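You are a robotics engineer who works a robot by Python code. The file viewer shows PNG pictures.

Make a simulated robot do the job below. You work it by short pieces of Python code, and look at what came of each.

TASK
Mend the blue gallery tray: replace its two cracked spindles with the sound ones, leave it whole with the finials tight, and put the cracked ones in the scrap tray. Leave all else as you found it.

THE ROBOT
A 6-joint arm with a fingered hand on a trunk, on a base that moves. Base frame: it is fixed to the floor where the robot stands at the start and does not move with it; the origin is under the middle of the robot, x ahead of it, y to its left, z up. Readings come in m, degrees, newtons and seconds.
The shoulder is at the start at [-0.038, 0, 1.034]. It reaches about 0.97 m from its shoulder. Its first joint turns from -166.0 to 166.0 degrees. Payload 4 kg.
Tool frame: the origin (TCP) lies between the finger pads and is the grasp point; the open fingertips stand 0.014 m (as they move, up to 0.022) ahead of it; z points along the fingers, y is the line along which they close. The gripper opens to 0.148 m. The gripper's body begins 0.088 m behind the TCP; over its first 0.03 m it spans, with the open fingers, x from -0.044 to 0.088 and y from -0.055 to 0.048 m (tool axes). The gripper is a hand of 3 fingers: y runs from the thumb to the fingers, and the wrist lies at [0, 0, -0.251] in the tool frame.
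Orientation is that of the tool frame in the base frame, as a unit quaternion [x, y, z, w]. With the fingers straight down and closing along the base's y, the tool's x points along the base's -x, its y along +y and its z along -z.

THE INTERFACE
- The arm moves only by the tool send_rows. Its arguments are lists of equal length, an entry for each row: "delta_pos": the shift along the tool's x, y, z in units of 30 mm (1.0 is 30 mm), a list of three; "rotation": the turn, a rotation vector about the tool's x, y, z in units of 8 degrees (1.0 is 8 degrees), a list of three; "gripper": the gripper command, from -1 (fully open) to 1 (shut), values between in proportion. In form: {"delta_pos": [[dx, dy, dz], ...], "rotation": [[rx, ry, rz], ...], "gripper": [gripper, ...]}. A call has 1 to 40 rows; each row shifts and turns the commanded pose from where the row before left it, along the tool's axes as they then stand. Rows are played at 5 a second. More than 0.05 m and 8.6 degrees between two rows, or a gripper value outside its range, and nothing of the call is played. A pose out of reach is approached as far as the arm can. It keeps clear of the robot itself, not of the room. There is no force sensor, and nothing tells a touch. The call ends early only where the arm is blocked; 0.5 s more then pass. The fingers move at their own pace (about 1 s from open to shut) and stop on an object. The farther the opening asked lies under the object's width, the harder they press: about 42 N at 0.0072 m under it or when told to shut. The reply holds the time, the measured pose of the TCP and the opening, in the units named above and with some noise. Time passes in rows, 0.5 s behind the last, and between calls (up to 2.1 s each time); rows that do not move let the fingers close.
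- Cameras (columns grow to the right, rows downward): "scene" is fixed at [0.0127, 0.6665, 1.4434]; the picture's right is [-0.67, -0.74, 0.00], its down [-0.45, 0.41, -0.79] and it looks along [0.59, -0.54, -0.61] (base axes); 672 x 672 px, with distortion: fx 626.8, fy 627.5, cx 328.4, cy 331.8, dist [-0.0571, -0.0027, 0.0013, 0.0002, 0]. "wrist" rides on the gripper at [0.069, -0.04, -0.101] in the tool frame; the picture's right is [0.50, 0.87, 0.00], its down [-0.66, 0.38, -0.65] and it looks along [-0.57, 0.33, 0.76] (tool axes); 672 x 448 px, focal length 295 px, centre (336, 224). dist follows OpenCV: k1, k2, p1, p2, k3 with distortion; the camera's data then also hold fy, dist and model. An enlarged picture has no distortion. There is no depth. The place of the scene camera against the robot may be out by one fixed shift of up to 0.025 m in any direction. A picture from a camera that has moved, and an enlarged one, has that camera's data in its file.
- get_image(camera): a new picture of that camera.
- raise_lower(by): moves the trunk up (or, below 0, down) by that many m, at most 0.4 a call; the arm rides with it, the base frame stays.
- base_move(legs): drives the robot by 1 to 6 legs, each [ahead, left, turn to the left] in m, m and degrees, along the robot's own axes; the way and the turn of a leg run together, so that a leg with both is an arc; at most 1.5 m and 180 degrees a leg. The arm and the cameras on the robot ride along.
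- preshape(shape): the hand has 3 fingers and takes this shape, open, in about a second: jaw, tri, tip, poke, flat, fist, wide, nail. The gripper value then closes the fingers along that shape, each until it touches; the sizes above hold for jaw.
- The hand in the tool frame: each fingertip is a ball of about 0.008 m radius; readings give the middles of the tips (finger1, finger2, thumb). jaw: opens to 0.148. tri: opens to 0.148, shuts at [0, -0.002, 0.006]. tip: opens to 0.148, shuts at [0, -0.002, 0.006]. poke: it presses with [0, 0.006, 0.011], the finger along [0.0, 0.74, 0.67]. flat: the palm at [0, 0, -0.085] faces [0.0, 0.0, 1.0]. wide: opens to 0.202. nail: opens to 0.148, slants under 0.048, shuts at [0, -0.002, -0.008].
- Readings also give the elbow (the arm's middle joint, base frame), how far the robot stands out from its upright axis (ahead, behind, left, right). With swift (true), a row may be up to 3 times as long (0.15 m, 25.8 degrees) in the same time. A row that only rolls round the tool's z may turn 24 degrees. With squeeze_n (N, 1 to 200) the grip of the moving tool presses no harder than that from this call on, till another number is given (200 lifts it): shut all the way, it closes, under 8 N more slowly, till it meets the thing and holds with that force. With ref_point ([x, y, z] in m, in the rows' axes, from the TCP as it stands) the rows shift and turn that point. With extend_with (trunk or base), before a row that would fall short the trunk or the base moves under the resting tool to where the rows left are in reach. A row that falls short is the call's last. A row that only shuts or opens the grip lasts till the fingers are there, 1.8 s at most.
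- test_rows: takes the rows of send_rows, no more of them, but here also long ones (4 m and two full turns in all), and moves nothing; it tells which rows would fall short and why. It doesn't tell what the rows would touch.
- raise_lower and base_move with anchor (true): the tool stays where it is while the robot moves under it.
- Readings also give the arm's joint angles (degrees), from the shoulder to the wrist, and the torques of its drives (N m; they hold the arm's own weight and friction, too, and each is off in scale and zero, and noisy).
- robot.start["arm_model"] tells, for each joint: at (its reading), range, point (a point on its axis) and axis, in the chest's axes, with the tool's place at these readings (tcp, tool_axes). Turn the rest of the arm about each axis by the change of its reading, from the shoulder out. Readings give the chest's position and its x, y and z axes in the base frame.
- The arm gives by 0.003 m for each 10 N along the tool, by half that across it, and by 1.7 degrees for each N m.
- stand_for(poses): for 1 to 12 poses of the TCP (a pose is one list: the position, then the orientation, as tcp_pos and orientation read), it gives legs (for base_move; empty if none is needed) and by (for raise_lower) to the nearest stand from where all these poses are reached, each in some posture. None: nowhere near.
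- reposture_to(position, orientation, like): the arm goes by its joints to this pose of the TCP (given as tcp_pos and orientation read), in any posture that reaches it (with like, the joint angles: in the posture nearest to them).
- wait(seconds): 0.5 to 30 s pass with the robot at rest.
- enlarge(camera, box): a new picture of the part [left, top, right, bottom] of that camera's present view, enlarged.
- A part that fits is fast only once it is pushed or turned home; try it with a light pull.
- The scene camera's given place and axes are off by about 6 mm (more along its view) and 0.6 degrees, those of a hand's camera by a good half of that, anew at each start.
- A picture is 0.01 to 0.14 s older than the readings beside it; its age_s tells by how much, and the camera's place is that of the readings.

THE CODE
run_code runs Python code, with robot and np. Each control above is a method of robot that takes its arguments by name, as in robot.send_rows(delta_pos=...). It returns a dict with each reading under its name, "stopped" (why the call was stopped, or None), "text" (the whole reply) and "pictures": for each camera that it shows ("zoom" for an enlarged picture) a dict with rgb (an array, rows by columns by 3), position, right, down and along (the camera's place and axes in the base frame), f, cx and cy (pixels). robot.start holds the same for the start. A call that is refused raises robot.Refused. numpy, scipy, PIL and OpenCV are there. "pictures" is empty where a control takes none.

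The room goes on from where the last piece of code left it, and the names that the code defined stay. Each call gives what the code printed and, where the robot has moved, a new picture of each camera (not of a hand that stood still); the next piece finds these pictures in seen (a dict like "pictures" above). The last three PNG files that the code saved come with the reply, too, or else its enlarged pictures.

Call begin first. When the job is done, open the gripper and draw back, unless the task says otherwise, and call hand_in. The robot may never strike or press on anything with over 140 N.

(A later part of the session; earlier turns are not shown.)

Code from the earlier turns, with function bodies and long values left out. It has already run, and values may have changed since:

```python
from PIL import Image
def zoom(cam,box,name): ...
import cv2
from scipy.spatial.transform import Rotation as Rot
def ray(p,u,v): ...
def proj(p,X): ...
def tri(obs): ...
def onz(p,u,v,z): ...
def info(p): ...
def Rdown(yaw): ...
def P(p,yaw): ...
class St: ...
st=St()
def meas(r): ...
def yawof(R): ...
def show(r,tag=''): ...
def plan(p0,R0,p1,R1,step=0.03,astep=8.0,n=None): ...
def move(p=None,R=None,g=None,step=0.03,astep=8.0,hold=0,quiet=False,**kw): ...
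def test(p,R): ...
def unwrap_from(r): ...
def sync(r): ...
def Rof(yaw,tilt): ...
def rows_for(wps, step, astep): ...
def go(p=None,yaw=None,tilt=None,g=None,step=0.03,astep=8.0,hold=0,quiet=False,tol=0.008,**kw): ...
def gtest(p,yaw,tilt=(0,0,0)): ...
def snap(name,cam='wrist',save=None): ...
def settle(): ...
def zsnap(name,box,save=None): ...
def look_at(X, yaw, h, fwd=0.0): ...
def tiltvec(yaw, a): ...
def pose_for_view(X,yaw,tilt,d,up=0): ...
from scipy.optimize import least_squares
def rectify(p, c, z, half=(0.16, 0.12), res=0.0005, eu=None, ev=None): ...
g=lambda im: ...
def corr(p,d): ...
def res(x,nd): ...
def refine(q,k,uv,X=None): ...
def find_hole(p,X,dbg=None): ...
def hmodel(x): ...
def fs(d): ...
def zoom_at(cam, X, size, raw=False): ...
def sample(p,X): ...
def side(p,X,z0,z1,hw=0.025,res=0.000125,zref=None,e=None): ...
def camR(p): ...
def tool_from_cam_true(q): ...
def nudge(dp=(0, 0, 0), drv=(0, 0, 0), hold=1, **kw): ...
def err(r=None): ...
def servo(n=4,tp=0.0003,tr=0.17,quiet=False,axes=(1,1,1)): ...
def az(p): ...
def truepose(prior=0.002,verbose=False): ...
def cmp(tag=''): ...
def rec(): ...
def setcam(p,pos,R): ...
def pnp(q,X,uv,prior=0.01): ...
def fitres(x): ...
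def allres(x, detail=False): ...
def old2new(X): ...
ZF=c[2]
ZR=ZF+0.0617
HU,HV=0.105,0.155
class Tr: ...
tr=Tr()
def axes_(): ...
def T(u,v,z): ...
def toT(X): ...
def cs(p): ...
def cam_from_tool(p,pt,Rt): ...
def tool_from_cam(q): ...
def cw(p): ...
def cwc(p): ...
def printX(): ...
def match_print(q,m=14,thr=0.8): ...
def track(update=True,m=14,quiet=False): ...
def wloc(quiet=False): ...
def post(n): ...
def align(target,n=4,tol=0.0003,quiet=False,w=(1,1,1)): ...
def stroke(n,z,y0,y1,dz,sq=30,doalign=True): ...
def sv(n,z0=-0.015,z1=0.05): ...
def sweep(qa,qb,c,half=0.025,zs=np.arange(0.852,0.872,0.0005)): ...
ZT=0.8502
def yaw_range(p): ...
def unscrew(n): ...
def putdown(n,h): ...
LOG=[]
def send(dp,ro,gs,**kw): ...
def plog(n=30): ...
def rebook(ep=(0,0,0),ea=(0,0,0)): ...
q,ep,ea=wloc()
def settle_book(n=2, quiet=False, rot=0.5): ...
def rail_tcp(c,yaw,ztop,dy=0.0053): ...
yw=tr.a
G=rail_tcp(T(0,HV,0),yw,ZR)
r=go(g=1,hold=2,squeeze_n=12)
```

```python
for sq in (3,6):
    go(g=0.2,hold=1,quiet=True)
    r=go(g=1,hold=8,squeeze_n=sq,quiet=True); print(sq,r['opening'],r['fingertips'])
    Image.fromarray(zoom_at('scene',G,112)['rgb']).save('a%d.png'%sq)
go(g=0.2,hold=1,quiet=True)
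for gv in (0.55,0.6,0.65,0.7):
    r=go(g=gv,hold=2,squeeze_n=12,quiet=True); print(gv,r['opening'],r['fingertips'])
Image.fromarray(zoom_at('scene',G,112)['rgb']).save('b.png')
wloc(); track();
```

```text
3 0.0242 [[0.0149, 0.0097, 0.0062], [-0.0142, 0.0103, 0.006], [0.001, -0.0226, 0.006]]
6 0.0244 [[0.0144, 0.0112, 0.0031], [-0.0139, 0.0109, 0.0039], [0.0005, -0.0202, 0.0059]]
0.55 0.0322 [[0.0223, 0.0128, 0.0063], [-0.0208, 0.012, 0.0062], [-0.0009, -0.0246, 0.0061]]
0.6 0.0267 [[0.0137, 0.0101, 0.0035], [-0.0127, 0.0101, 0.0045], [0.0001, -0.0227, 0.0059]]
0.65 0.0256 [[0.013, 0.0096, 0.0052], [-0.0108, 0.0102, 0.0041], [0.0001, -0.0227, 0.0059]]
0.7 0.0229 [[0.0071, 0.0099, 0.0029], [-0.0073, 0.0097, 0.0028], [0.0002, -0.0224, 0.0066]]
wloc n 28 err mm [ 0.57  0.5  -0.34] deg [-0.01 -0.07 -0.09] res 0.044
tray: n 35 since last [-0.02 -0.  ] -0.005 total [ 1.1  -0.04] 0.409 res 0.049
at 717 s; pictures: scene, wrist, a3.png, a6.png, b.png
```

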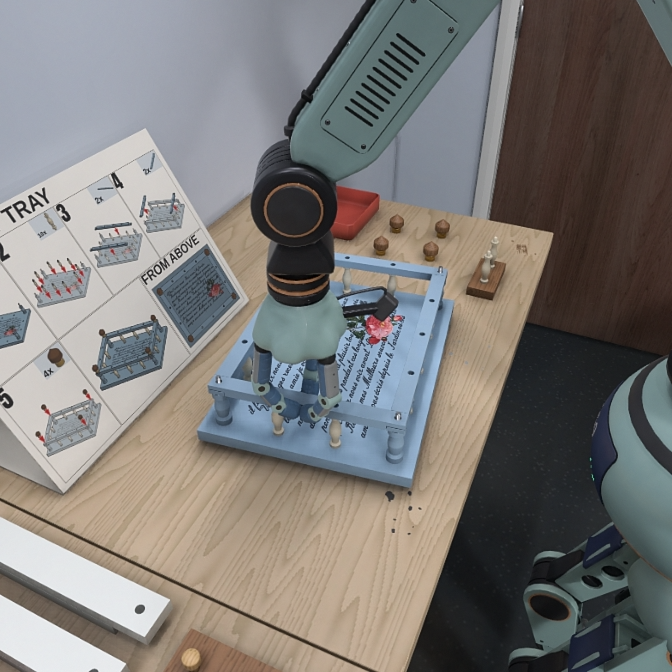

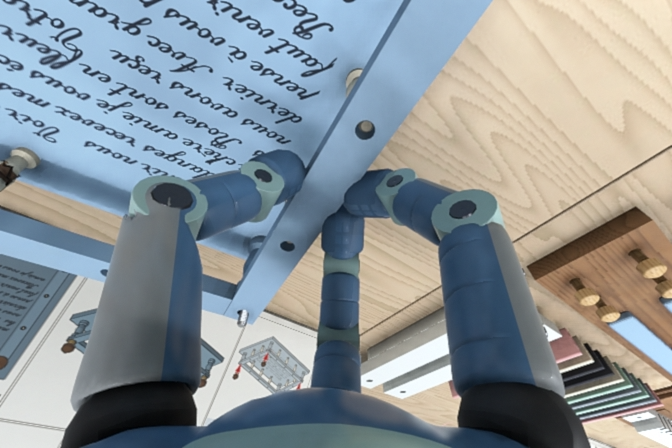

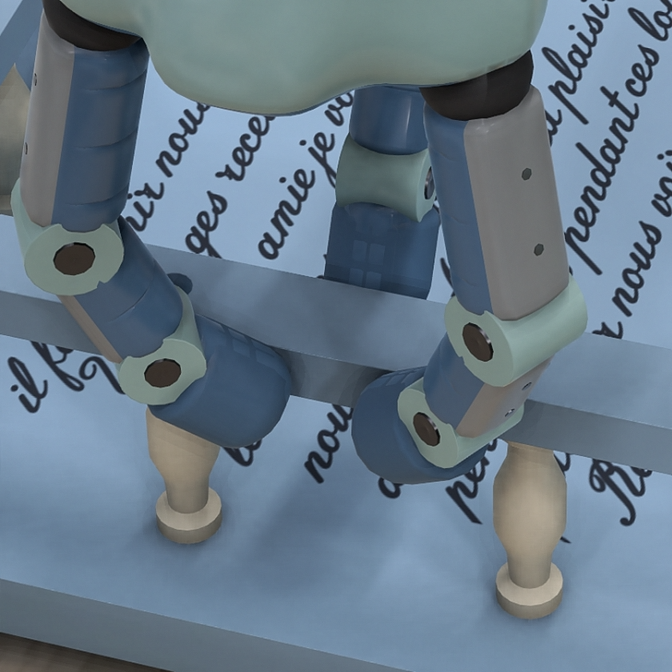

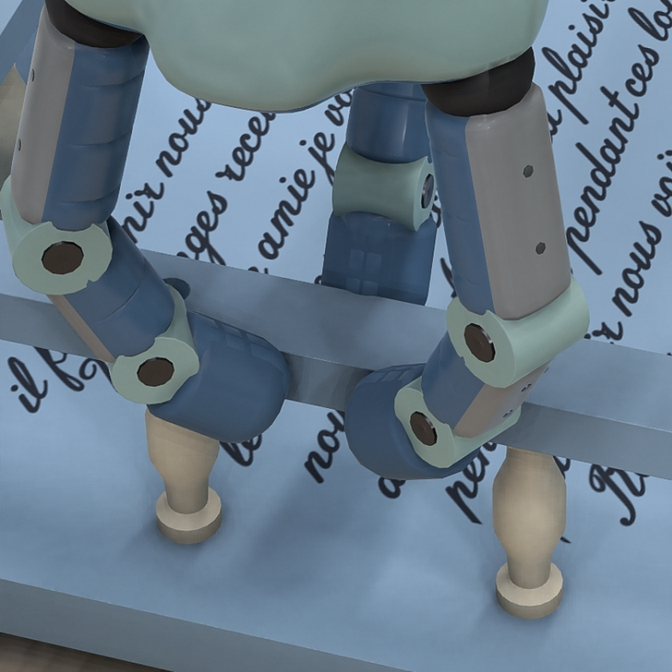

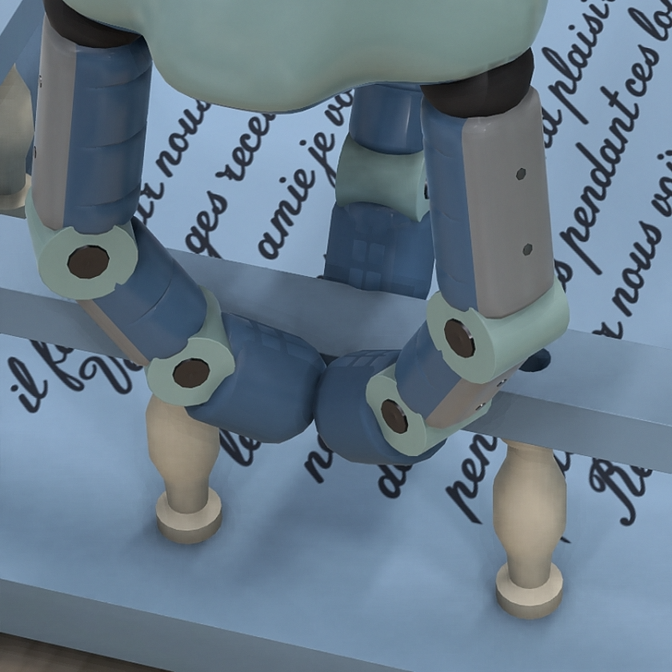

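```python
go(g=0.2,hold=1,quiet=True); settle_book()
G=rail_tcp(T(0,HV,0),tr.a,ZR-0.001,dy=0.006)
go(G,hold=1,quiet=True); wloc()
r=go(g=1,hold=8,squeeze_n=4,quiet=True); print(r['opening'],r['fingertips'])
r=go(st.p+[0,0,0.005],step=0.001,hold=1); print(r['fingertips']); wloc(); track()
Image.fromarray(zoom_at('scene',T(0,HV,ZR-0.02),240)['rgb']).save('a.png')
```

```text
wloc n 22 err mm [ 0.65  0.15 -0.47] deg [ 0.    0.04 -0.03] res 0.062
wloc n 22 err mm [-0.25  0.14  0.44] deg [-0.03  0.03 -0.06] res 0.054
0.0264 [[0.0145, 0.0108, 0.0049], [-0.0149, 0.0086, 0.0048], [-0.0004, -0.0223, 0.006]]
 t 722.8 p [0.3989 0.3411 0.946 ] err_mm [-1.2 -0.1  0.2] rerr [ 0.03 -0.13 -0.08] yaw 31.3 open 0.0268 q [-22.5, 26.9, 0.0, 113.1, -3.4, 35.3, -72.6] stop None
[[0.0133, 0.0106, 0.0046], [-0.0143, 0.0101, 0.0049], [-0.0004, -0.0223, 0.006]]
wloc n 29 err mm [-1.03  0.39  0.02] deg [ 0.27 -0.33 -0.12] res 0.081
tray: n 33 since last [ 0.01 -0.01] -0.016 total [ 1.11 -0.04] 0.393 res 0.042
at 723 s; pictures: scene, wrist, a.png
```

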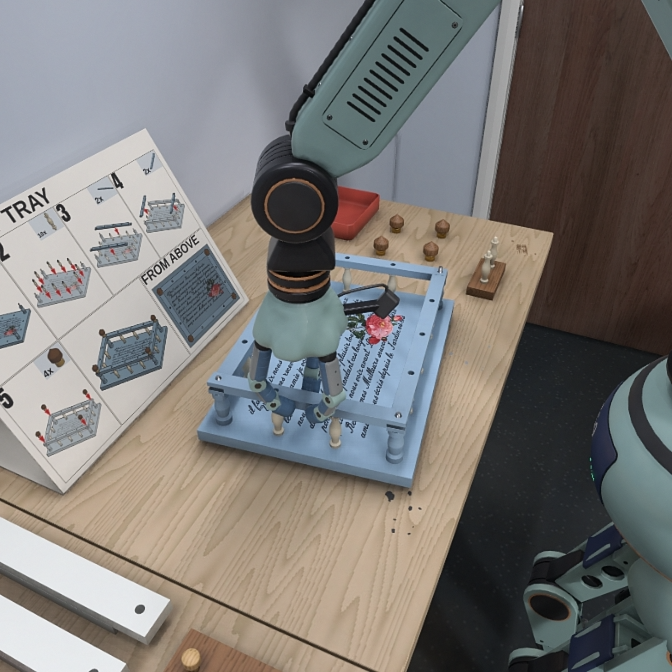

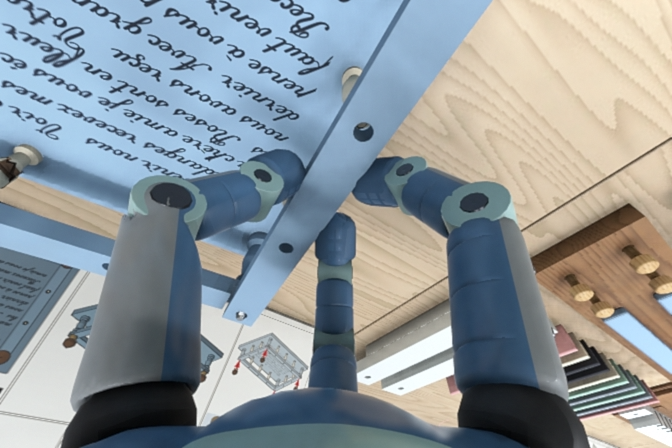

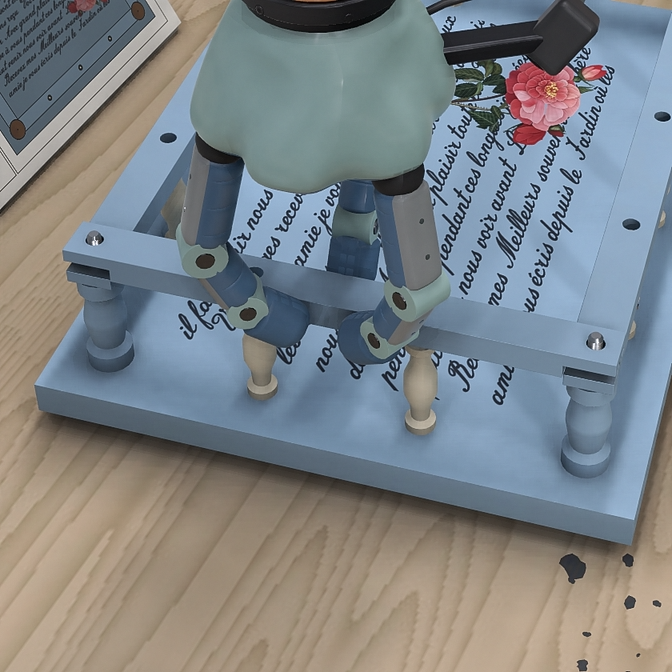

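```python
r=go(st.p+[0,0,0.015],step=0.0015,hold=1); 
r=go(st.p+[0,0,0.015],step=0.005,hold=1); print(r['fingertips']); wloc(); track()
Image.fromarray(zoom_at('scene',T(0,HV,ZR-0.0),240)['rgb']).save('a.png')
```

```text
t 725.1 p [0.399  0.3403 0.959 ] err_mm [-1.1 -0.9 -1.8] rerr [ 0.03 -0.13 -0.08] yaw 31.3 open 0.0268 q [-22.5, 25.2, 0.0, 112.8, -3.3, 37.2, -72.7] stop None
 t 726.1 p [0.3997 0.3426 0.974 ] err_mm [-0.4  1.4 -1.8] rerr [ 0.03 -0.13 -0.08] yaw 31.3 open 0.0268 q [-22.6, 23.6, 0.0, 112.4, -3.1, 39.2, -72.8] stop None
[[0.0133, 0.0106, 0.0046], [-0.0143, 0.0101, 0.0049], [-0.0004, -0.0223, 0.006]]
wloc n 32 err mm [-0.92  0.43 -0.63] deg [ 0.09 -0.01 -0.08] res 0.076
tray: n 42 since last [ 0.03 -0.01] 0.025 total [ 1.14 -0.05] 0.417 res 0.079
at 726 s; pictures: scene, wrist, a.png
```

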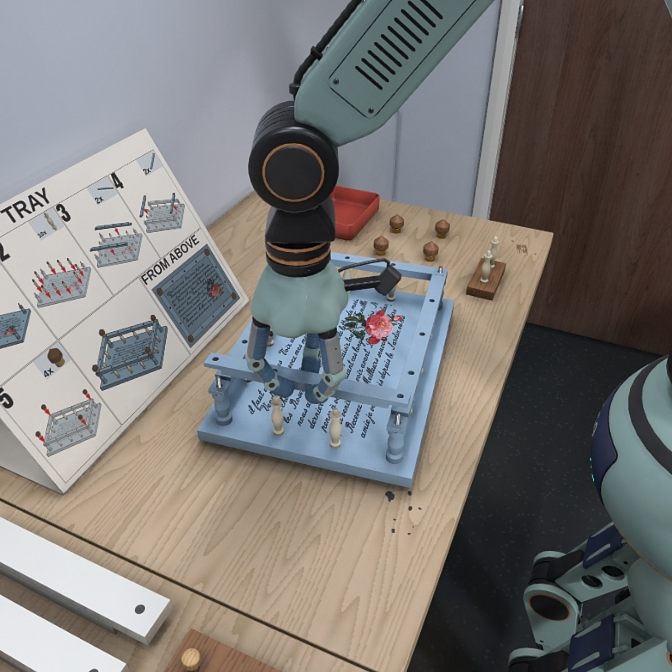

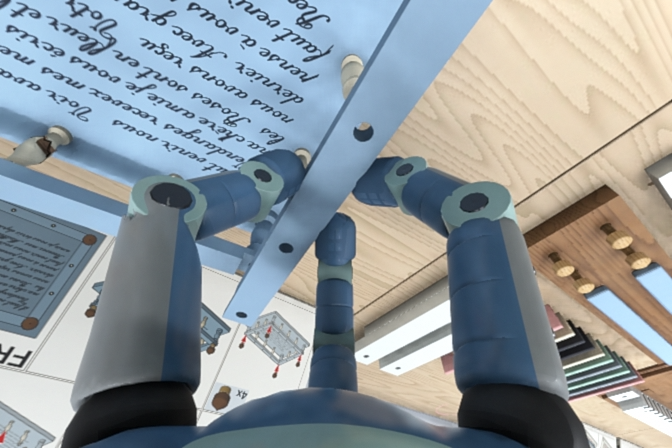

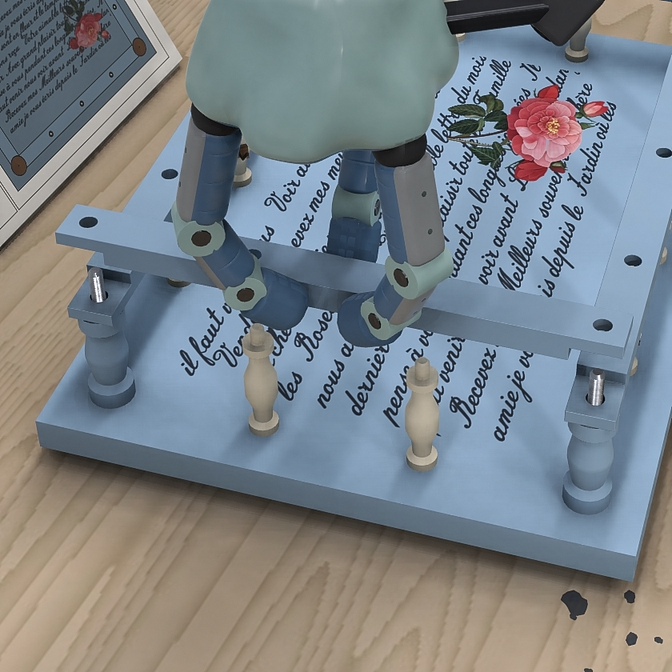

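```python
def reading_err():
    p=robot.get_image(camera='wrist')['pictures']['wrist']; pc,Rc=tool_from_cam(cw(p)); e,a=err()
    return 0.6*(pc-st.p)+0.4*e, 0.7*(Rc*st.R.inv()).as_rotvec(degrees=True)+0.3*a
def fuse(gain=0.6,quiet=False):
    e,a=reading_err(); rebook(e*gain,a*gain*0.5)
    if not quiet: print('  fuse',np.round(e*1000,1),np.round(a,2))
def descend(G,yaw,hs=(0.04,0.02,0.01,0.005),step=0.01):
    for k,h in enumerate(hs):
        go(G+[0,0,h],yaw=yaw,tilt=[0,0,0],step=step if k else 0.02,hold=1,quiet=True); fuse([0.9,0.5,0.4,0.3,0.3][k])
REST={}
REST['L']=(T(0,0.265,ZT),tr.a)
G=rail_tcp(REST['L'][0],REST['L'][1],ZT+0.0125,dy=0.006)
go([G[0],G[1],st.p[2]],step=0.015,quiet=True)
descend(G,tr.a)
r=go(G,step=0.0015,hold=1); print(r['fingertips'],r['joint torques'])
Image.fromarray(zoom_at('scene',G,240)['rgb']).save('a.png')
```

```text
fuse [-0.4 -0.9  0.5] [-0.07 -0.   -0.1 ]
  fuse [ 0.2  0.6 -0.7] [ 0.02 -0.05 -0.05]
  fuse [-0.3  0.1 -0.5] [-0.01 -0.02 -0.05]
  fuse [0.2 1.1 0.6] [ 0.05 -0.11 -0.1 ]
 t 732.6 p [0.3424 0.4348 0.865 ] err_mm [-0.3 -0.2  0.3] rerr [ 0.02 -0.09 -0.09] yaw 31.3 open 0.0265 q [-34.4, 40.8, 0.0, 104.8, -5.9, 30.2, -58.3] stop None
[[0.0133, 0.0106, 0.0046], [-0.0143, 0.0099, 0.0034], [-0.0004, -0.0223, 0.006]] [-1.27, -18.46, -0.08, -3.21, -0.12, 0.14, 0.11]
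at 733 s; pictures: scene, wrist, a.png
```

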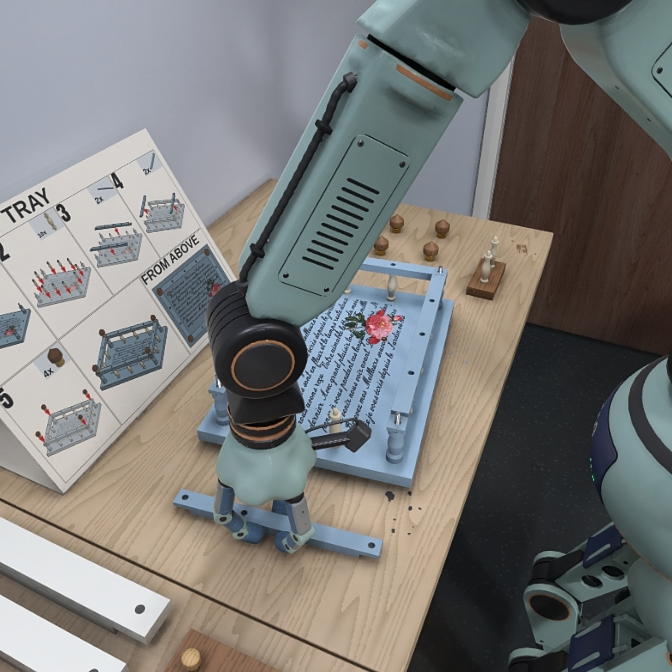

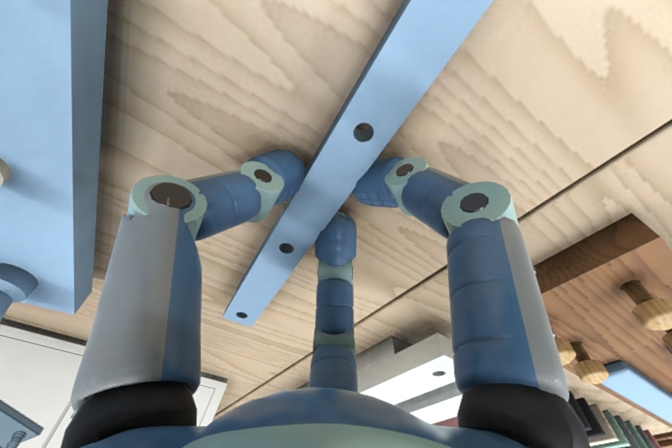

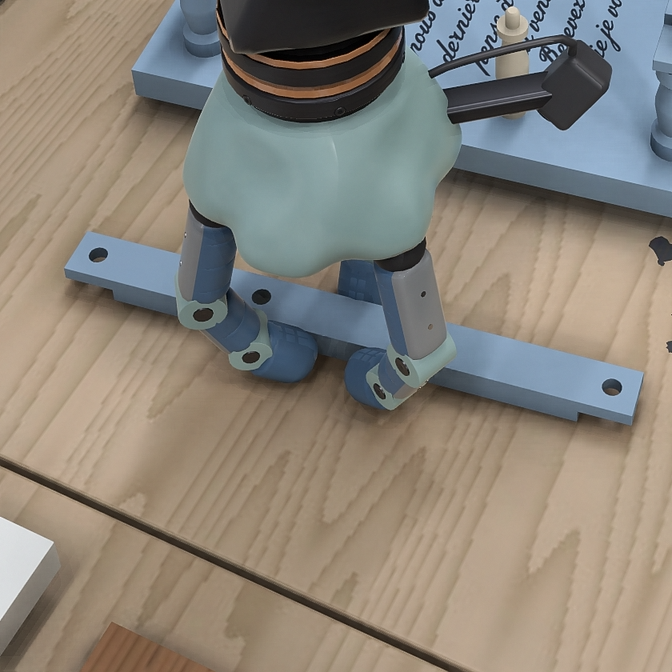

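```python
go(g=0.3,hold=1,quiet=True); go(st.p+[0,0,0.02],step=0.005,quiet=True); go([st.p[0],st.p[1],1.02],quiet=True)
def take_rail(c,yaw,ztop,lift=True):
    G=rail_tcp(c,yaw,ztop-0.001,dy=0.006)
    go([G[0],G[1],1.02],yaw=yaw,tilt=[0,0,0],g=0.1,quiet=True)
    go(G+[0,0,0.05],hold=1,quiet=True); settle_book()
    go(G+[0,0,0.015],yaw=yaw,tilt=[0,0,0],step=0.01,hold=1,quiet=True); settle_book()
    go(G+[0,0,0.004],yaw=yaw,tilt=[0,0,0],step=0.005,hold=1,quiet=True); settle_book()
    go(G,yaw=yaw,tilt=[0,0,0],step=0.002,hold=1); wloc()
    r=go(g=1,hold=10,squeeze_n=4,quiet=True); print(r['opening'],r['fingertips'])
    if lift:
        r=go(st.p+[0,0,0.005],step=0.001,hold=1); print(r['fingertips']); wloc(); track()
track()
take_rail(T(0,-HV,0),tr.a-180,ZR)
Image.fromarray(zoom_at('scene',T(0,-HV,ZR-0.02),200)['rgb']).save('a.png')
```

```text
tray: n 60 since last [-0.    0.02] -0.015 total [ 1.14 -0.03] 0.402 res 0.052
wloc n 22 err mm [1.16 1.12 0.03] deg [-0.31  0.28  0.32] res 0.052
wloc n 21 err mm [-1.36 -0.54 -0.67] deg [-0.21 -0.27 -0.24] res 0.083
wloc n 23 err mm [0.17 1.25 0.78] deg [-0.08 -0.03  0.16] res 0.066
 t 745.5 p [0.5685 0.065  0.9391] err_mm [ 0.5 -1.4 -1.7] rerr [0.11 0.03 0.05] yaw -148.5 open 0.0659 q [17.7, 30.8, 0.0, 106.4, 2.9, 37.9, 62.2] stop None
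wloc n 22 err mm [ 0.29 -0.47  0.02] deg [-0.17 -0.09  0.19] res 0.094
0.0237 [[0.0128, 0.0093, 0.005], [-0.0142, 0.0091, 0.0047], [0.0011, -0.0222, 0.0067]]
 t 750.6 p [0.569  0.0652 0.9455] err_mm [ 1.  -1.2 -0.3] rerr [0.11 0.03 0.05] yaw -148.5 open 0.0231 q [17.8, 30.3, 0.0, 106.2, 2.8, 38.6, 62.2] stop None
[[0.0118, 0.0097, 0.0047], [-0.0149, 0.0087, 0.0052], [0.0002, -0.023, 0.007]]
wloc n 22 err mm [ 0.75 -1.03 -0.58] deg [-0.11  0.05  0.17] res 0.058
tray: n 99 since last [0.02 0.01] 0.016 total [ 1.16 -0.02] 0.419 res 0.064
at 751 s; pictures: scene, wrist, a.png
```

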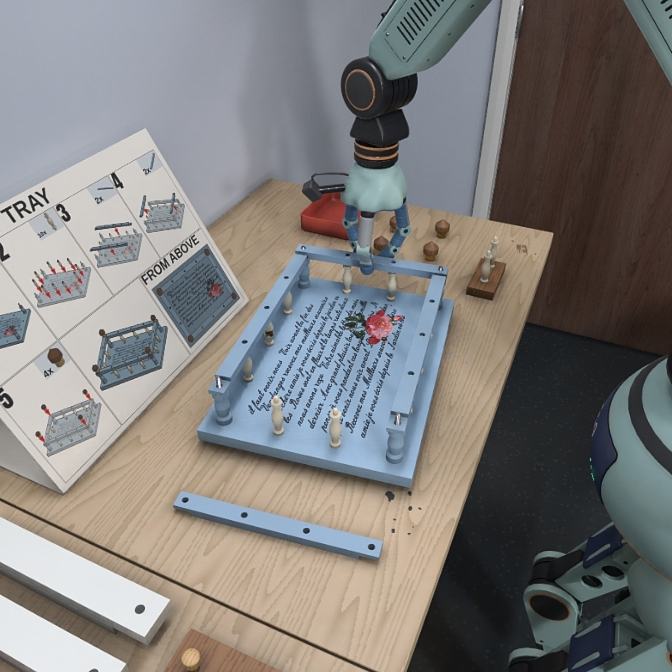

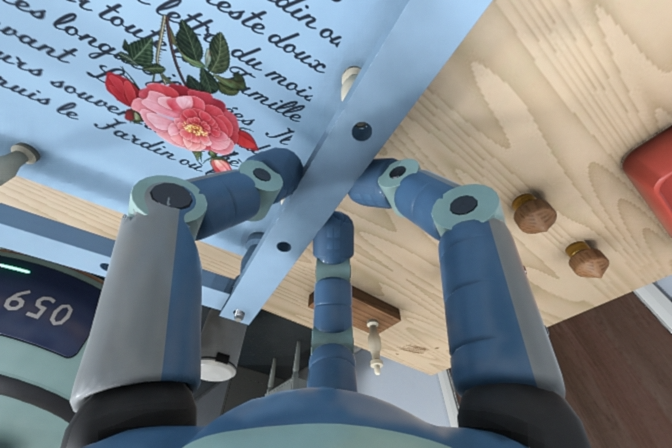

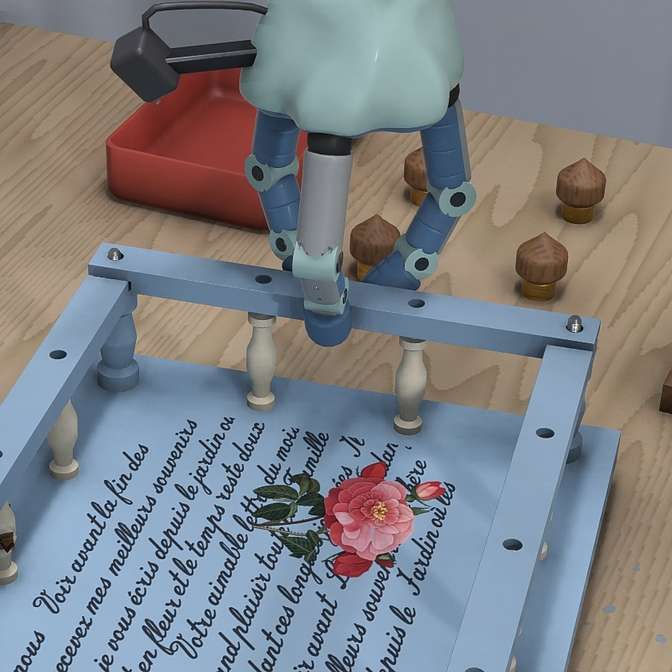

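```python
r=go(st.p+[0,0,0.015],step=0.0015,hold=1,quiet=True); r=go(st.p+[0,0,0.02],step=0.005,hold=1); print(r['fingertips'])
REST['R']=(T(0.015,-0.26,ZT),tr.a-180)
G=rail_tcp(REST['R'][0],REST['R'][1],ZT+0.0125,dy=0.006)
go([G[0],G[1],st.p[2]],step=0.015,quiet=True)
descend(G,REST['R'][1])
r=go(G,step=0.0015,hold=1); print(r['fingertips'],r['joint torques'])
Image.fromarray(robot.get_image(camera='wrist')['pictures']['wrist']['rgb']).save('b.png')
go(g=0.35,hold=1,quiet=True); go(st.p+[0,0,0.02],step=0.005,quiet=True); go([st.p[0],st.p[1],1.02],quiet=True)
track()
```

```text
t 754.1 p [0.5675 0.0651 0.9817] err_mm [-0.5 -1.3  0.9] rerr [ 0.14 -0.08  0.05] yaw -148.5 open 0.0231 q [17.8, 26.4, 0.0, 105.5, 2.6, 43.1, 62.5] stop None
[[0.0118, 0.0097, 0.0047], [-0.0149, 0.0087, 0.0052], [0.0002, -0.023, 0.007]]
  fuse [-0.9 -0.6 -0.2] [ 0.18 -0.05  0.12]
  fuse [ 0.9 -0.4 -1.1] [ 0.16 -0.01  0.03]
  fuse [ 0.6 -0.5 -0.3] [0.15 0.08 0.09]
  fuse [ 0.2  0.3 -0.1] [ 0.14 -0.02  0.02]
 t 760.5 p [ 0.6362 -0.0139  0.8664] err_mm [0.6 1.4 1.7] rerr [0.09 0.03 0.03] yaw -148.5 open 0.0231 q [26.4, 46.3, 0.0, 91.0, 4.0, 38.1, 52.6] stop None
[[0.0118, 0.0097, 0.0047], [-0.0149, 0.0087, 0.0052], [0.0002, -0.023, 0.007]] [1.5, -22.13, 0.04, -4.03, -0.03, 0.1, -0.02]
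tray: n 99 since last [ 0.01 -0.01] 0.002 total [ 1.17 -0.03] 0.421 res 0.067
at 764 s; pictures: scene, wrist, b.png
```

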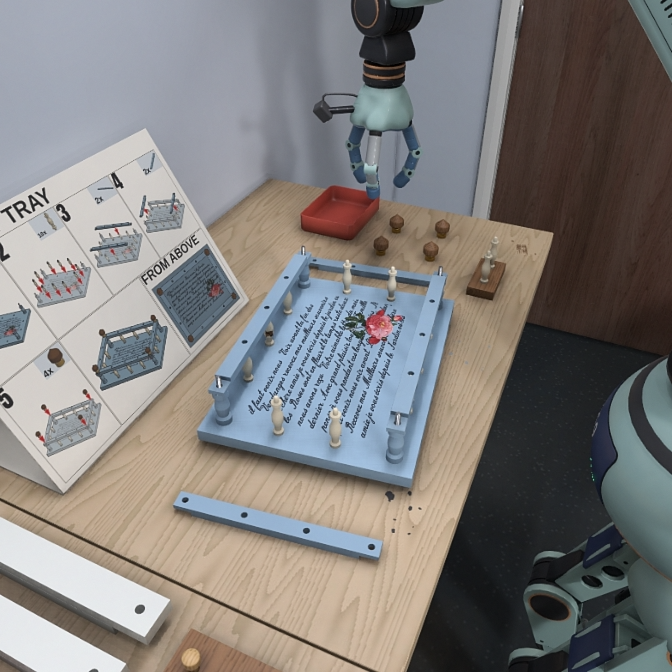

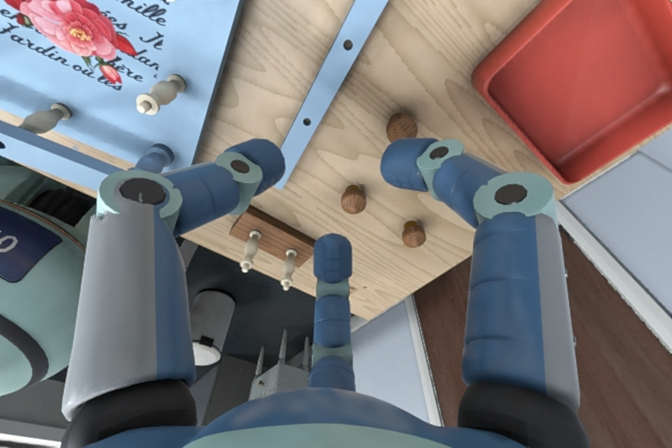

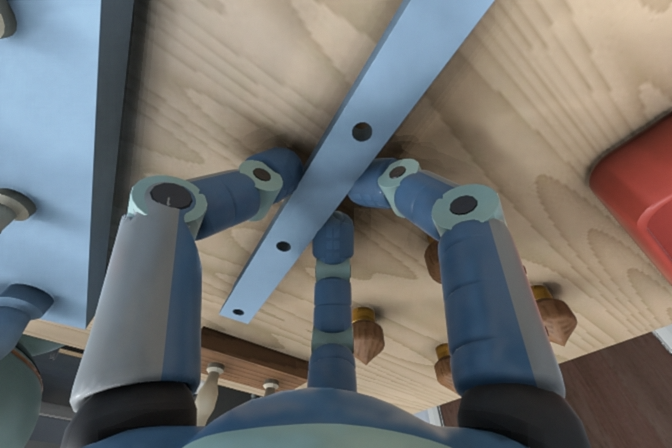

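```python
take_rail(T(HU,0,0),tr.a-90,ZR)
Image.fromarray(zoom_at('scene',T(HU,0,ZR-0.02),220)['rgb']).save('a.png')
```

```text
wloc n 41 err mm [ 2.39 -0.27  1.03] deg [-0.11  0.03 -0.21] res 0.076
wloc n 34 err mm [-0.93 -0.15  0.72] deg [-0.01 -0.01 -0.2 ] res 0.074
wloc n 31 err mm [ 0.01  0.4  -0.28] deg [-0.19  0.08 -0.25] res 0.069
 t 771.0 p [0.5786 0.2613 0.9411] err_mm [-0.2 -0.4  0.3] rerr [-0.1   0.06  0.26] yaw -58.3 open 0.066 q [-2.9, 38.1, 0.0, 90.9, -0.5, 45.9, -4.8] stop None
wloc n 31 err mm [-0.04 -0.82 -0.34] deg [-0.16  0.07  0.25] res 0.071
0.0207 [[0.0073, 0.0091, 0.0069], [-0.0146, 0.0094, 0.0049], [0.0, -0.0226, 0.0058]]
 t 775.9 p [0.5791 0.2621 0.9442] err_mm [ 0.3  0.4 -1.6] rerr [-0.   -0.    0.26] yaw -58.3 open 0.0213 q [-3.0, 37.7, 0.0, 90.9, -0.5, 46.2, -4.8] stop None
[[0.0073, 0.0091, 0.0069], [-0.0146, 0.0094, 0.0049], [0.0, -0.0226, 0.0058]]
wloc n 42 err mm [ 0.15  0.1  -1.46] deg [-0.05 -0.03  0.28] res 0.078
tray: n 99 since last [ 0. -0.] -0.0 total [ 1.17 -0.03] 0.42 res 0.067
at 776 s; pictures: scene, wrist, a.png
```

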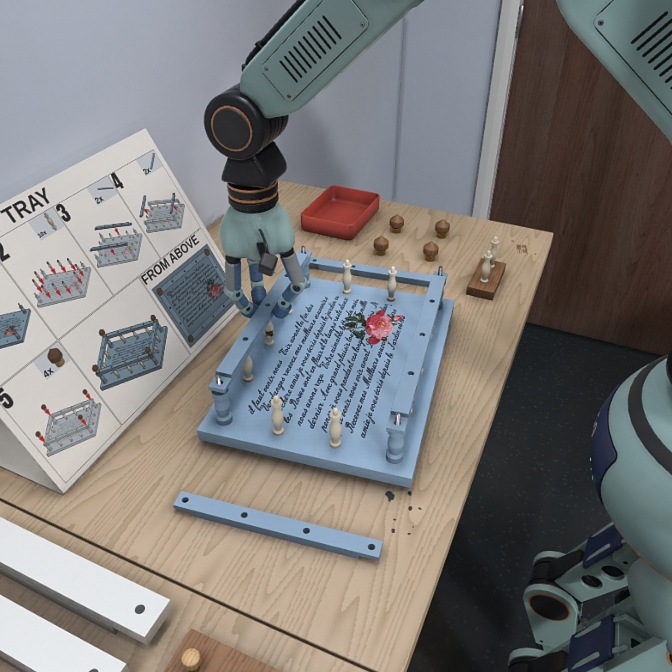

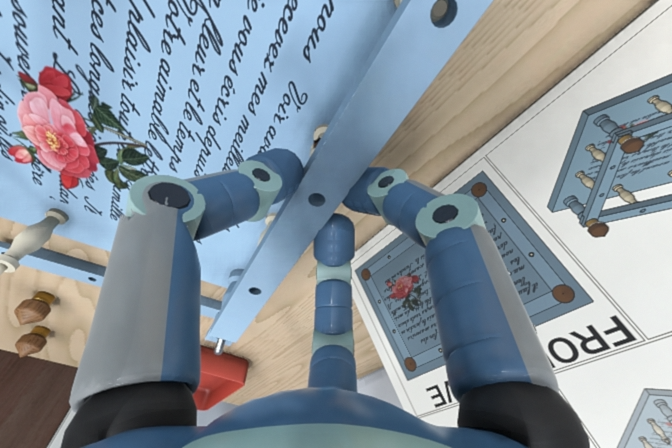

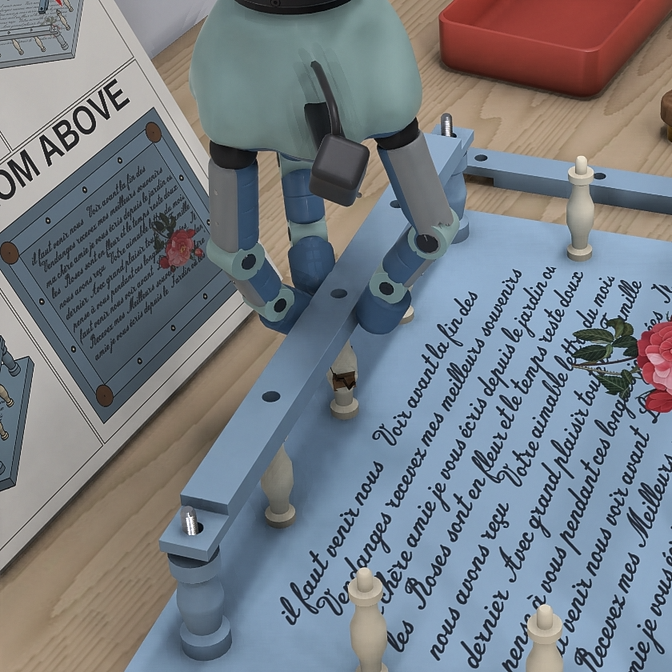

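```python
r=go(st.p+[0,0,0.021],step=0.0015,hold=1); print(r['fingertips'])
r=go(st.p+[0,0,0.02],step=0.004,hold=1); print(r['fingertips']); wloc(); track()
Image.fromarray(zoom_at('scene',T(HU,0,ZR),220)['rgb']).save('a.png')
```

```text
t 779.0 p [0.5773 0.2623 0.9664] err_mm [-1.5  0.6 -0.4] rerr [-0.1   0.06  0.26] yaw -58.3 open 0.0216 q [-3.0, 35.7, 0.0, 90.4, -0.5, 48.8, -4.8] stop None
[[0.0054, 0.0077, 0.0063], [-0.0142, 0.0087, 0.0039], [-0.0004, -0.0238, 0.0058]]
 t 780.3 p [0.5778 0.2614 0.9866] err_mm [-1.  -0.3 -0.2] rerr [-0.1   0.06  0.26] yaw -58.3 open 0.0216 q [-3.0, 33.9, 0.0, 89.8, -0.5, 51.1, -4.8] stop None
[[0.0054, 0.0077, 0.0063], [-0.0142, 0.0087, 0.0039], [-0.0004, -0.0238, 0.0058]]
wloc n 50 err mm [-0.38 -0.4  -0.02] deg [ 0.01 -0.01  0.28] res 0.07
tray: n 99 since last [-0. -0.] -0.001 total [ 1.16 -0.04] 0.419 res 0.066
at 780 s; pictures: scene, wrist, a.png
```

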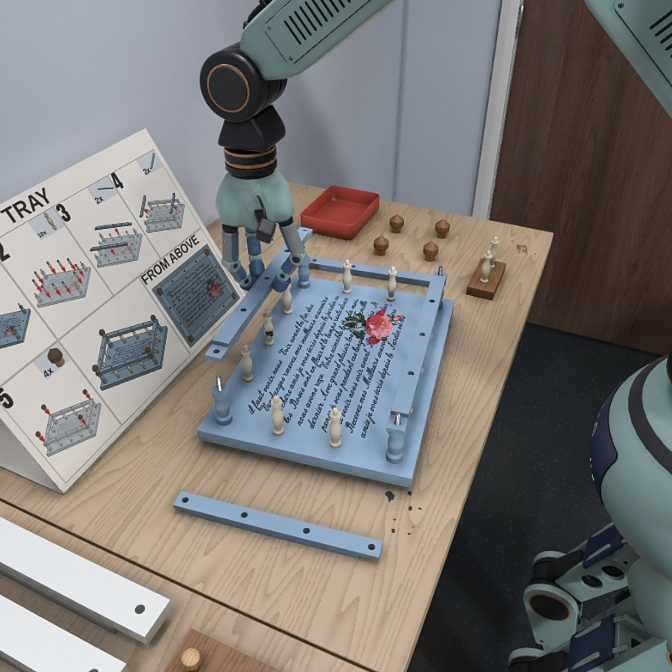

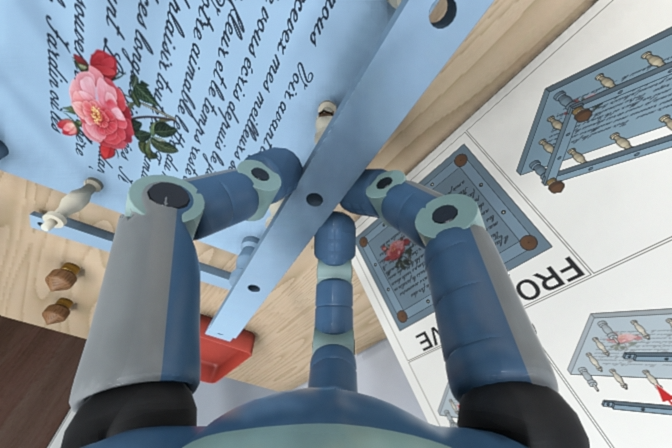

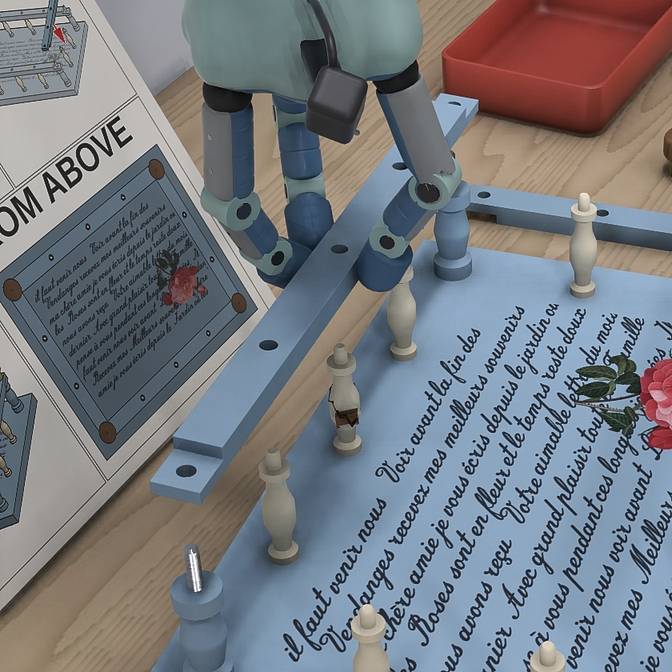

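```python
def circle_find(q,X,r=0.00372,search=0.004,res=0.0001):
    hw=r+search+0.0015
    im,f=rectify(q,X,X[2],half=(hw,hw),res=res)
    g_=cv2.GaussianBlur(np.log(im.astype(np.float32)+12),(0,0),1.5)
    n=im.shape[0]; c=n/2
    th=np.linspace(0,2*np.pi,48,endpoint=False); ct,s_=np.cos(th),np.sin(th)
    def score(cx,cy,rr):
        cx=np.asarray(cx,np.float32).reshape(-1,1);cy=np.asarray(cy,np.float32).reshape(-1,1)
        def smp(rad): return cv2.remap(g_,(cx+rad*ct).astype(np.float32),(cy+rad*s_).astype(np.float32),cv2.INTER_LINEAR)
        d=np.abs(smp(rr+2.5)-smp(rr-2.5)).max(-1)
        return d
    k=int(search/res); gx,gy=np.meshgrid(np.arange(-k,k+1,1.0)+c,np.arange(-k,k+1,1.0)+c)
    d=score(gx.ravel(),gy.ravel(),r/res); S=np.tanh(d/0.3).mean(1); i=S.argmax(); x,y=gx.ravel()[i],gy.ravel()[i]
    gx,gy=np.meshgrid(np.arange(-2,2.01,0.2)+x,np.arange(-2,2.01,0.2)+y)
    d=score(gx.ravel(),gy.ravel(),r/res); S=np.tanh(d/0.6).mean(1); i=S.argmax(); x,y=gx.ravel()[i],gy.ravel()[i]
    frac=(d[i]>0.1).mean()
    dbg=im.copy(); cv2.circle(dbg,(int(x*16),int(y*16)),int(r/res*16),(255,0,0) if frac>0.8 else (255,255,0),1,cv2.LINE_AA,4)
    return f(x,y),frac,dbg
RAILH={'long':[(-0.155,-0.006),(-0.0775,0),(0,0),(0.0775,0),(0.155,-0.006)],'short':[(-0.105,0),(-0.035,0),(0.035,0),(0.105,0)]}
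def rail_pts(kind,x):
    # x: centre of top (3), azimuth of its length (deg), slope (deg)
    a=np.radians(x[3]); s=np.radians(x[4]); d=np.array([np.cos(a)*np.cos(s),np.sin(a)*np.cos(s),np.sin(s)])
    return np.array([x[:3]+l*d+[0,0,h] for l,h in RAILH[kind]])
def rail_pose(kind,x0,qw=None,search=0.004,sig=(0.003,0.003,0.002,2,1),save='a.png',quiet=False):
    x0=np.array(x0,float); X=rail_pts(kind,x0); obs=[]; rows=[]
    cams=[('s',[zoom_at('scene',Xi,112) for Xi in X])]
    if qw is not None:
        L=[]
        for Xi in X:
            u,v=proj(qw,Xi)[0]; ok=((Xi-qw['position'])@qw['along']>0.03) and 8<u<664 and 8<v<440
            if ok:
                l=np.clip(u-56,0,560);t=np.clip(v-37,0,373)
                p=robot.enlarge(camera='wrist',box=[float(l),float(t),float(l+112),float(t+74.67)])['pictures']['zoom']
                L.append(setcam(p,qw['position'],camR(qw)))
            else: L.append(None)
        cams.append(('w',L))
    for tag,L in cams:
        row=[]
        for i,q in enumerate(L):
            if q is None: row.append(np.zeros((150,150,3),np.uint8)); continue
            Y,fr,dbg=circle_find(q,X[i],search=search); row.append(cv2.resize(dbg,(150,150)))
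            if fr>0.8:
                d=Y-q['position']; obs.append((tag,i,q['position'],d/np.linalg.norm(d)))
        rows.append(np.hstack(row))
    def f(x):
        P=rail_pts(kind,x); o=[]
        for tag,i,c,d in obs: v=P[i]-c; o.append((v-d*(v@d))/0.00015)
        return np.r_[np.concatenate(o) if o else [],(x-x0)/np.array(sig)]
    s=least_squares(f,x0,x_scale=[1e-3,1e-3,1e-3,0.3,0.3],loss='soft_l1',f_scale=2)
    if save: Image.fromarray(np.vstack(rows)).save(save)
    if not quiet: print('rail obs',[(t+str(i),round(float(np.linalg.norm(s.fun[3*k:3*k+3])*0.15),2)) for k,(t,i,_,_) in enumerate(obs)],'T',toT(s.x[:3]),'az-a %.2f'%(s.x[3]-tr.a),'slope %.2f'%s.x[4])
    return s.x
def inhand_guess(dy=0.006,dz=0.001):
    c=st.p+st.R.apply([0,-dy,dz]); return c
qw,ep,ea=wloc()
xr=rail_pose('long',np.r_[inhand_guess(),tr.a+90,0],qw)
```

```text
wloc n 50 err mm [-0.36 -0.38 -0.08] deg [-0.01  0.    0.28] res 0.07
rail obs [('s2', 0.04), ('w1', 0.03), ('w2', 0.06), ('w3', 0.02)] T [ 0.1025 -0.0018  0.9857] az-a 89.76 slope 1.73
at 780 s; pictures: a.png
```

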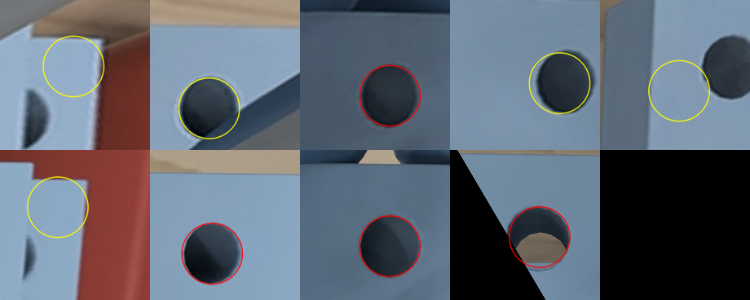

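```python
xr=rail_pose('long',xr,qw,search=0.003)
def level_tilt(xr):
    # world rotation vector (deg) that takes the slope out
    a=np.radians(xr[3]); return np.array([-np.sin(a),np.cos(a),0])*xr[4]
inh=xr[:3]-st.p
tl=st.tilt+level_tilt(xr); print(tl)
target=T(0,0,xr[2])
go(target-inh,tilt=tl,step=0.015,astep=0.5,hold=1)
qw,ep,ea=wloc(); xr=rail_pose('long',np.r_[target,xr[3],0],qw,save='b.png')
```

```text
rail obs [('s2', 0.02), ('s3', 0.09), ('s4', 0.07), ('w1', 0.04), ('w2', 0.03)] T [ 0.1025 -0.0017  0.9858] az-a 89.80 slope 1.76
[-1.5075 -0.9141  0.    ]
 t 782.4 p [0.4914 0.2089 0.9872] err_mm [ 0.9 -0.8  0.4] rerr [0.23 0.05 0.26] yaw -58.3 open 0.0216 q [-2.8, 21.6, 0.0, 112.7, -2.8, 40.3, -3.1] stop None
wloc n 24 err mm [ 1.12 -0.79 -0.01] deg [ 0.22 -0.09  0.24] res 0.059
rail obs [('s2', 0.05), ('s3', 0.05), ('s4', 0.04), ('w1', 0.03), ('w2', 0.07)] T [ 0.001  -0.001   0.9862] az-a 89.82 slope 0.44
at 782 s; pictures: scene, wrist, a.png, b.png
```

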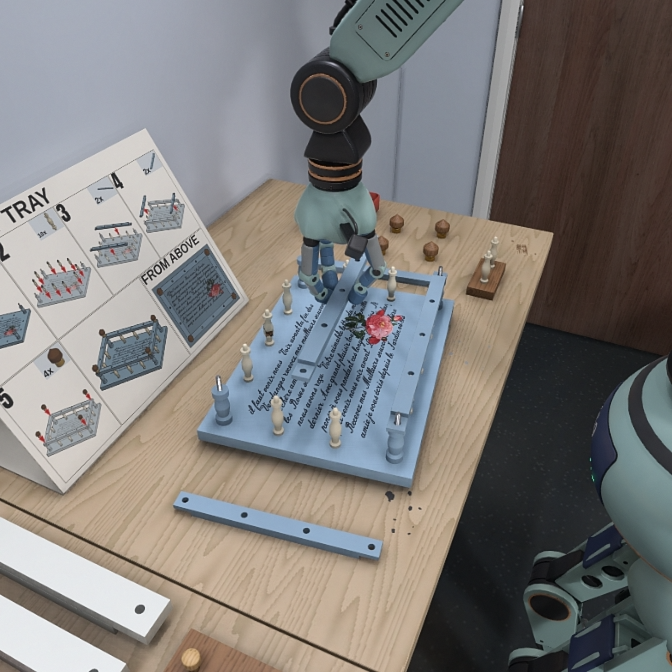

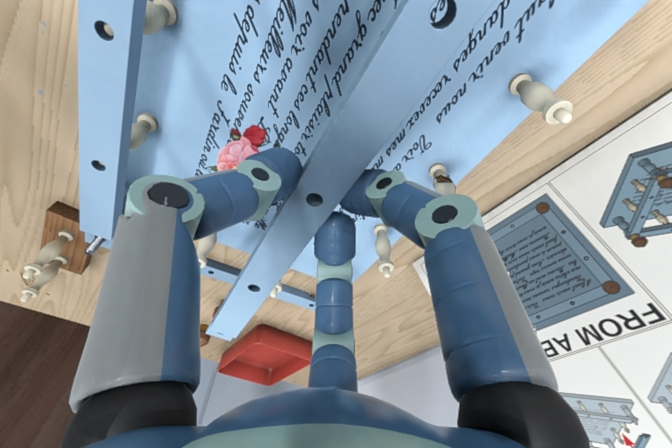

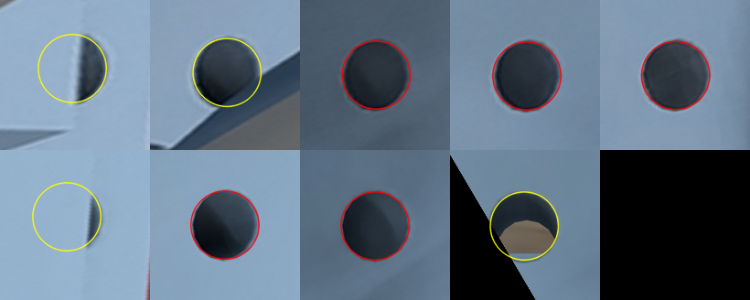

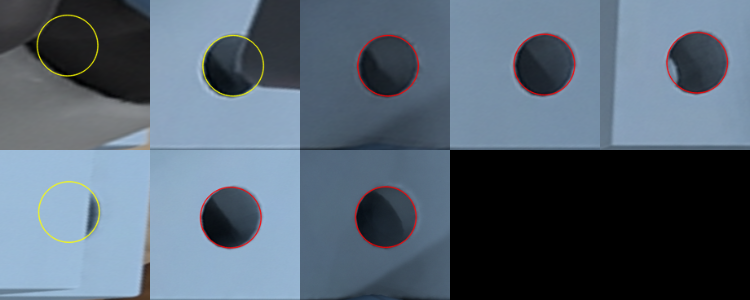

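```python
rebook(ep,ea*0.5)
G=np.array([st.p[0],st.p[1],ZF+0.0145])
go(G+[0,0,0.05],step=0.01,quiet=True); go(G+[0,0,0.008],step=0.008,hold=1); settle_book()
r=go(G,step=0.0015,hold=1); print(r['fingertips']); wloc()
Image.fromarray(zoom_at('scene',G,220)['rgb']).save('a.png')
go(g=0.3,hold=1,quiet=True); go(st.p+[0,0,0.02],step=0.005,quiet=True); go([st.p[0],st.p[1],1.0],tilt=[0,0,0],hold=1,quiet=True)
track(); qw=settle_book()
XR_far=rail_pose('long',np.r_[T(0,0,ZF+0.012),tr.a+90,0],qw,sig=(0.003,0.003,0.0003,2,0.05),save='b.png')
```

```text
t 785.5 p [0.4905 0.2095 0.9002] err_mm [-1.1  0.6 -0.4] rerr [0.12 0.1  0.14] yaw -58.3 open 0.0216 q [-2.7, 31.8, 0.0, 114.2, -3.8, 28.7, -2.1] stop None
wloc n 23 err mm [-0.19 -0.2  -1.  ] deg [0.1  0.07 0.16] res 0.103
 t 786.9 p [0.4903 0.2103 0.8935] err_mm [-1.3  1.4  0.9] rerr [-0.03  0.12  0.06] yaw -58.3 open 0.0216 q [-2.9, 32.6, 0.0, 114.0, -3.9, 28.1, -1.8] stop None
[[0.0054, 0.0077, 0.0063], [-0.0142, 0.0087, 0.0039], [-0.0004, -0.0238, 0.0058]]
wloc n 22 err mm [-0.15  1.27  1.09] deg [0.12 0.   0.13] res 0.132
tray: n 74 since last [0.   0.01] -0.019 total [ 1.17 -0.02] 0.4 res 0.074
wloc n 55 err mm [0.65 1.52 1.56] deg [0.18 0.05 0.07] res 0.056
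rail obs [('s1', 0.09), ('s2', 0.03), ('s3', 0.03), ('s4', 0.06), ('w0', 0.17), ('w1', 0.05), ('w2', 0.11)] T [0.001  0.0007 0.8899] az-a 91.21 slope 0.02
at 791 s; pictures: scene, wrist, a.png, b.png
```

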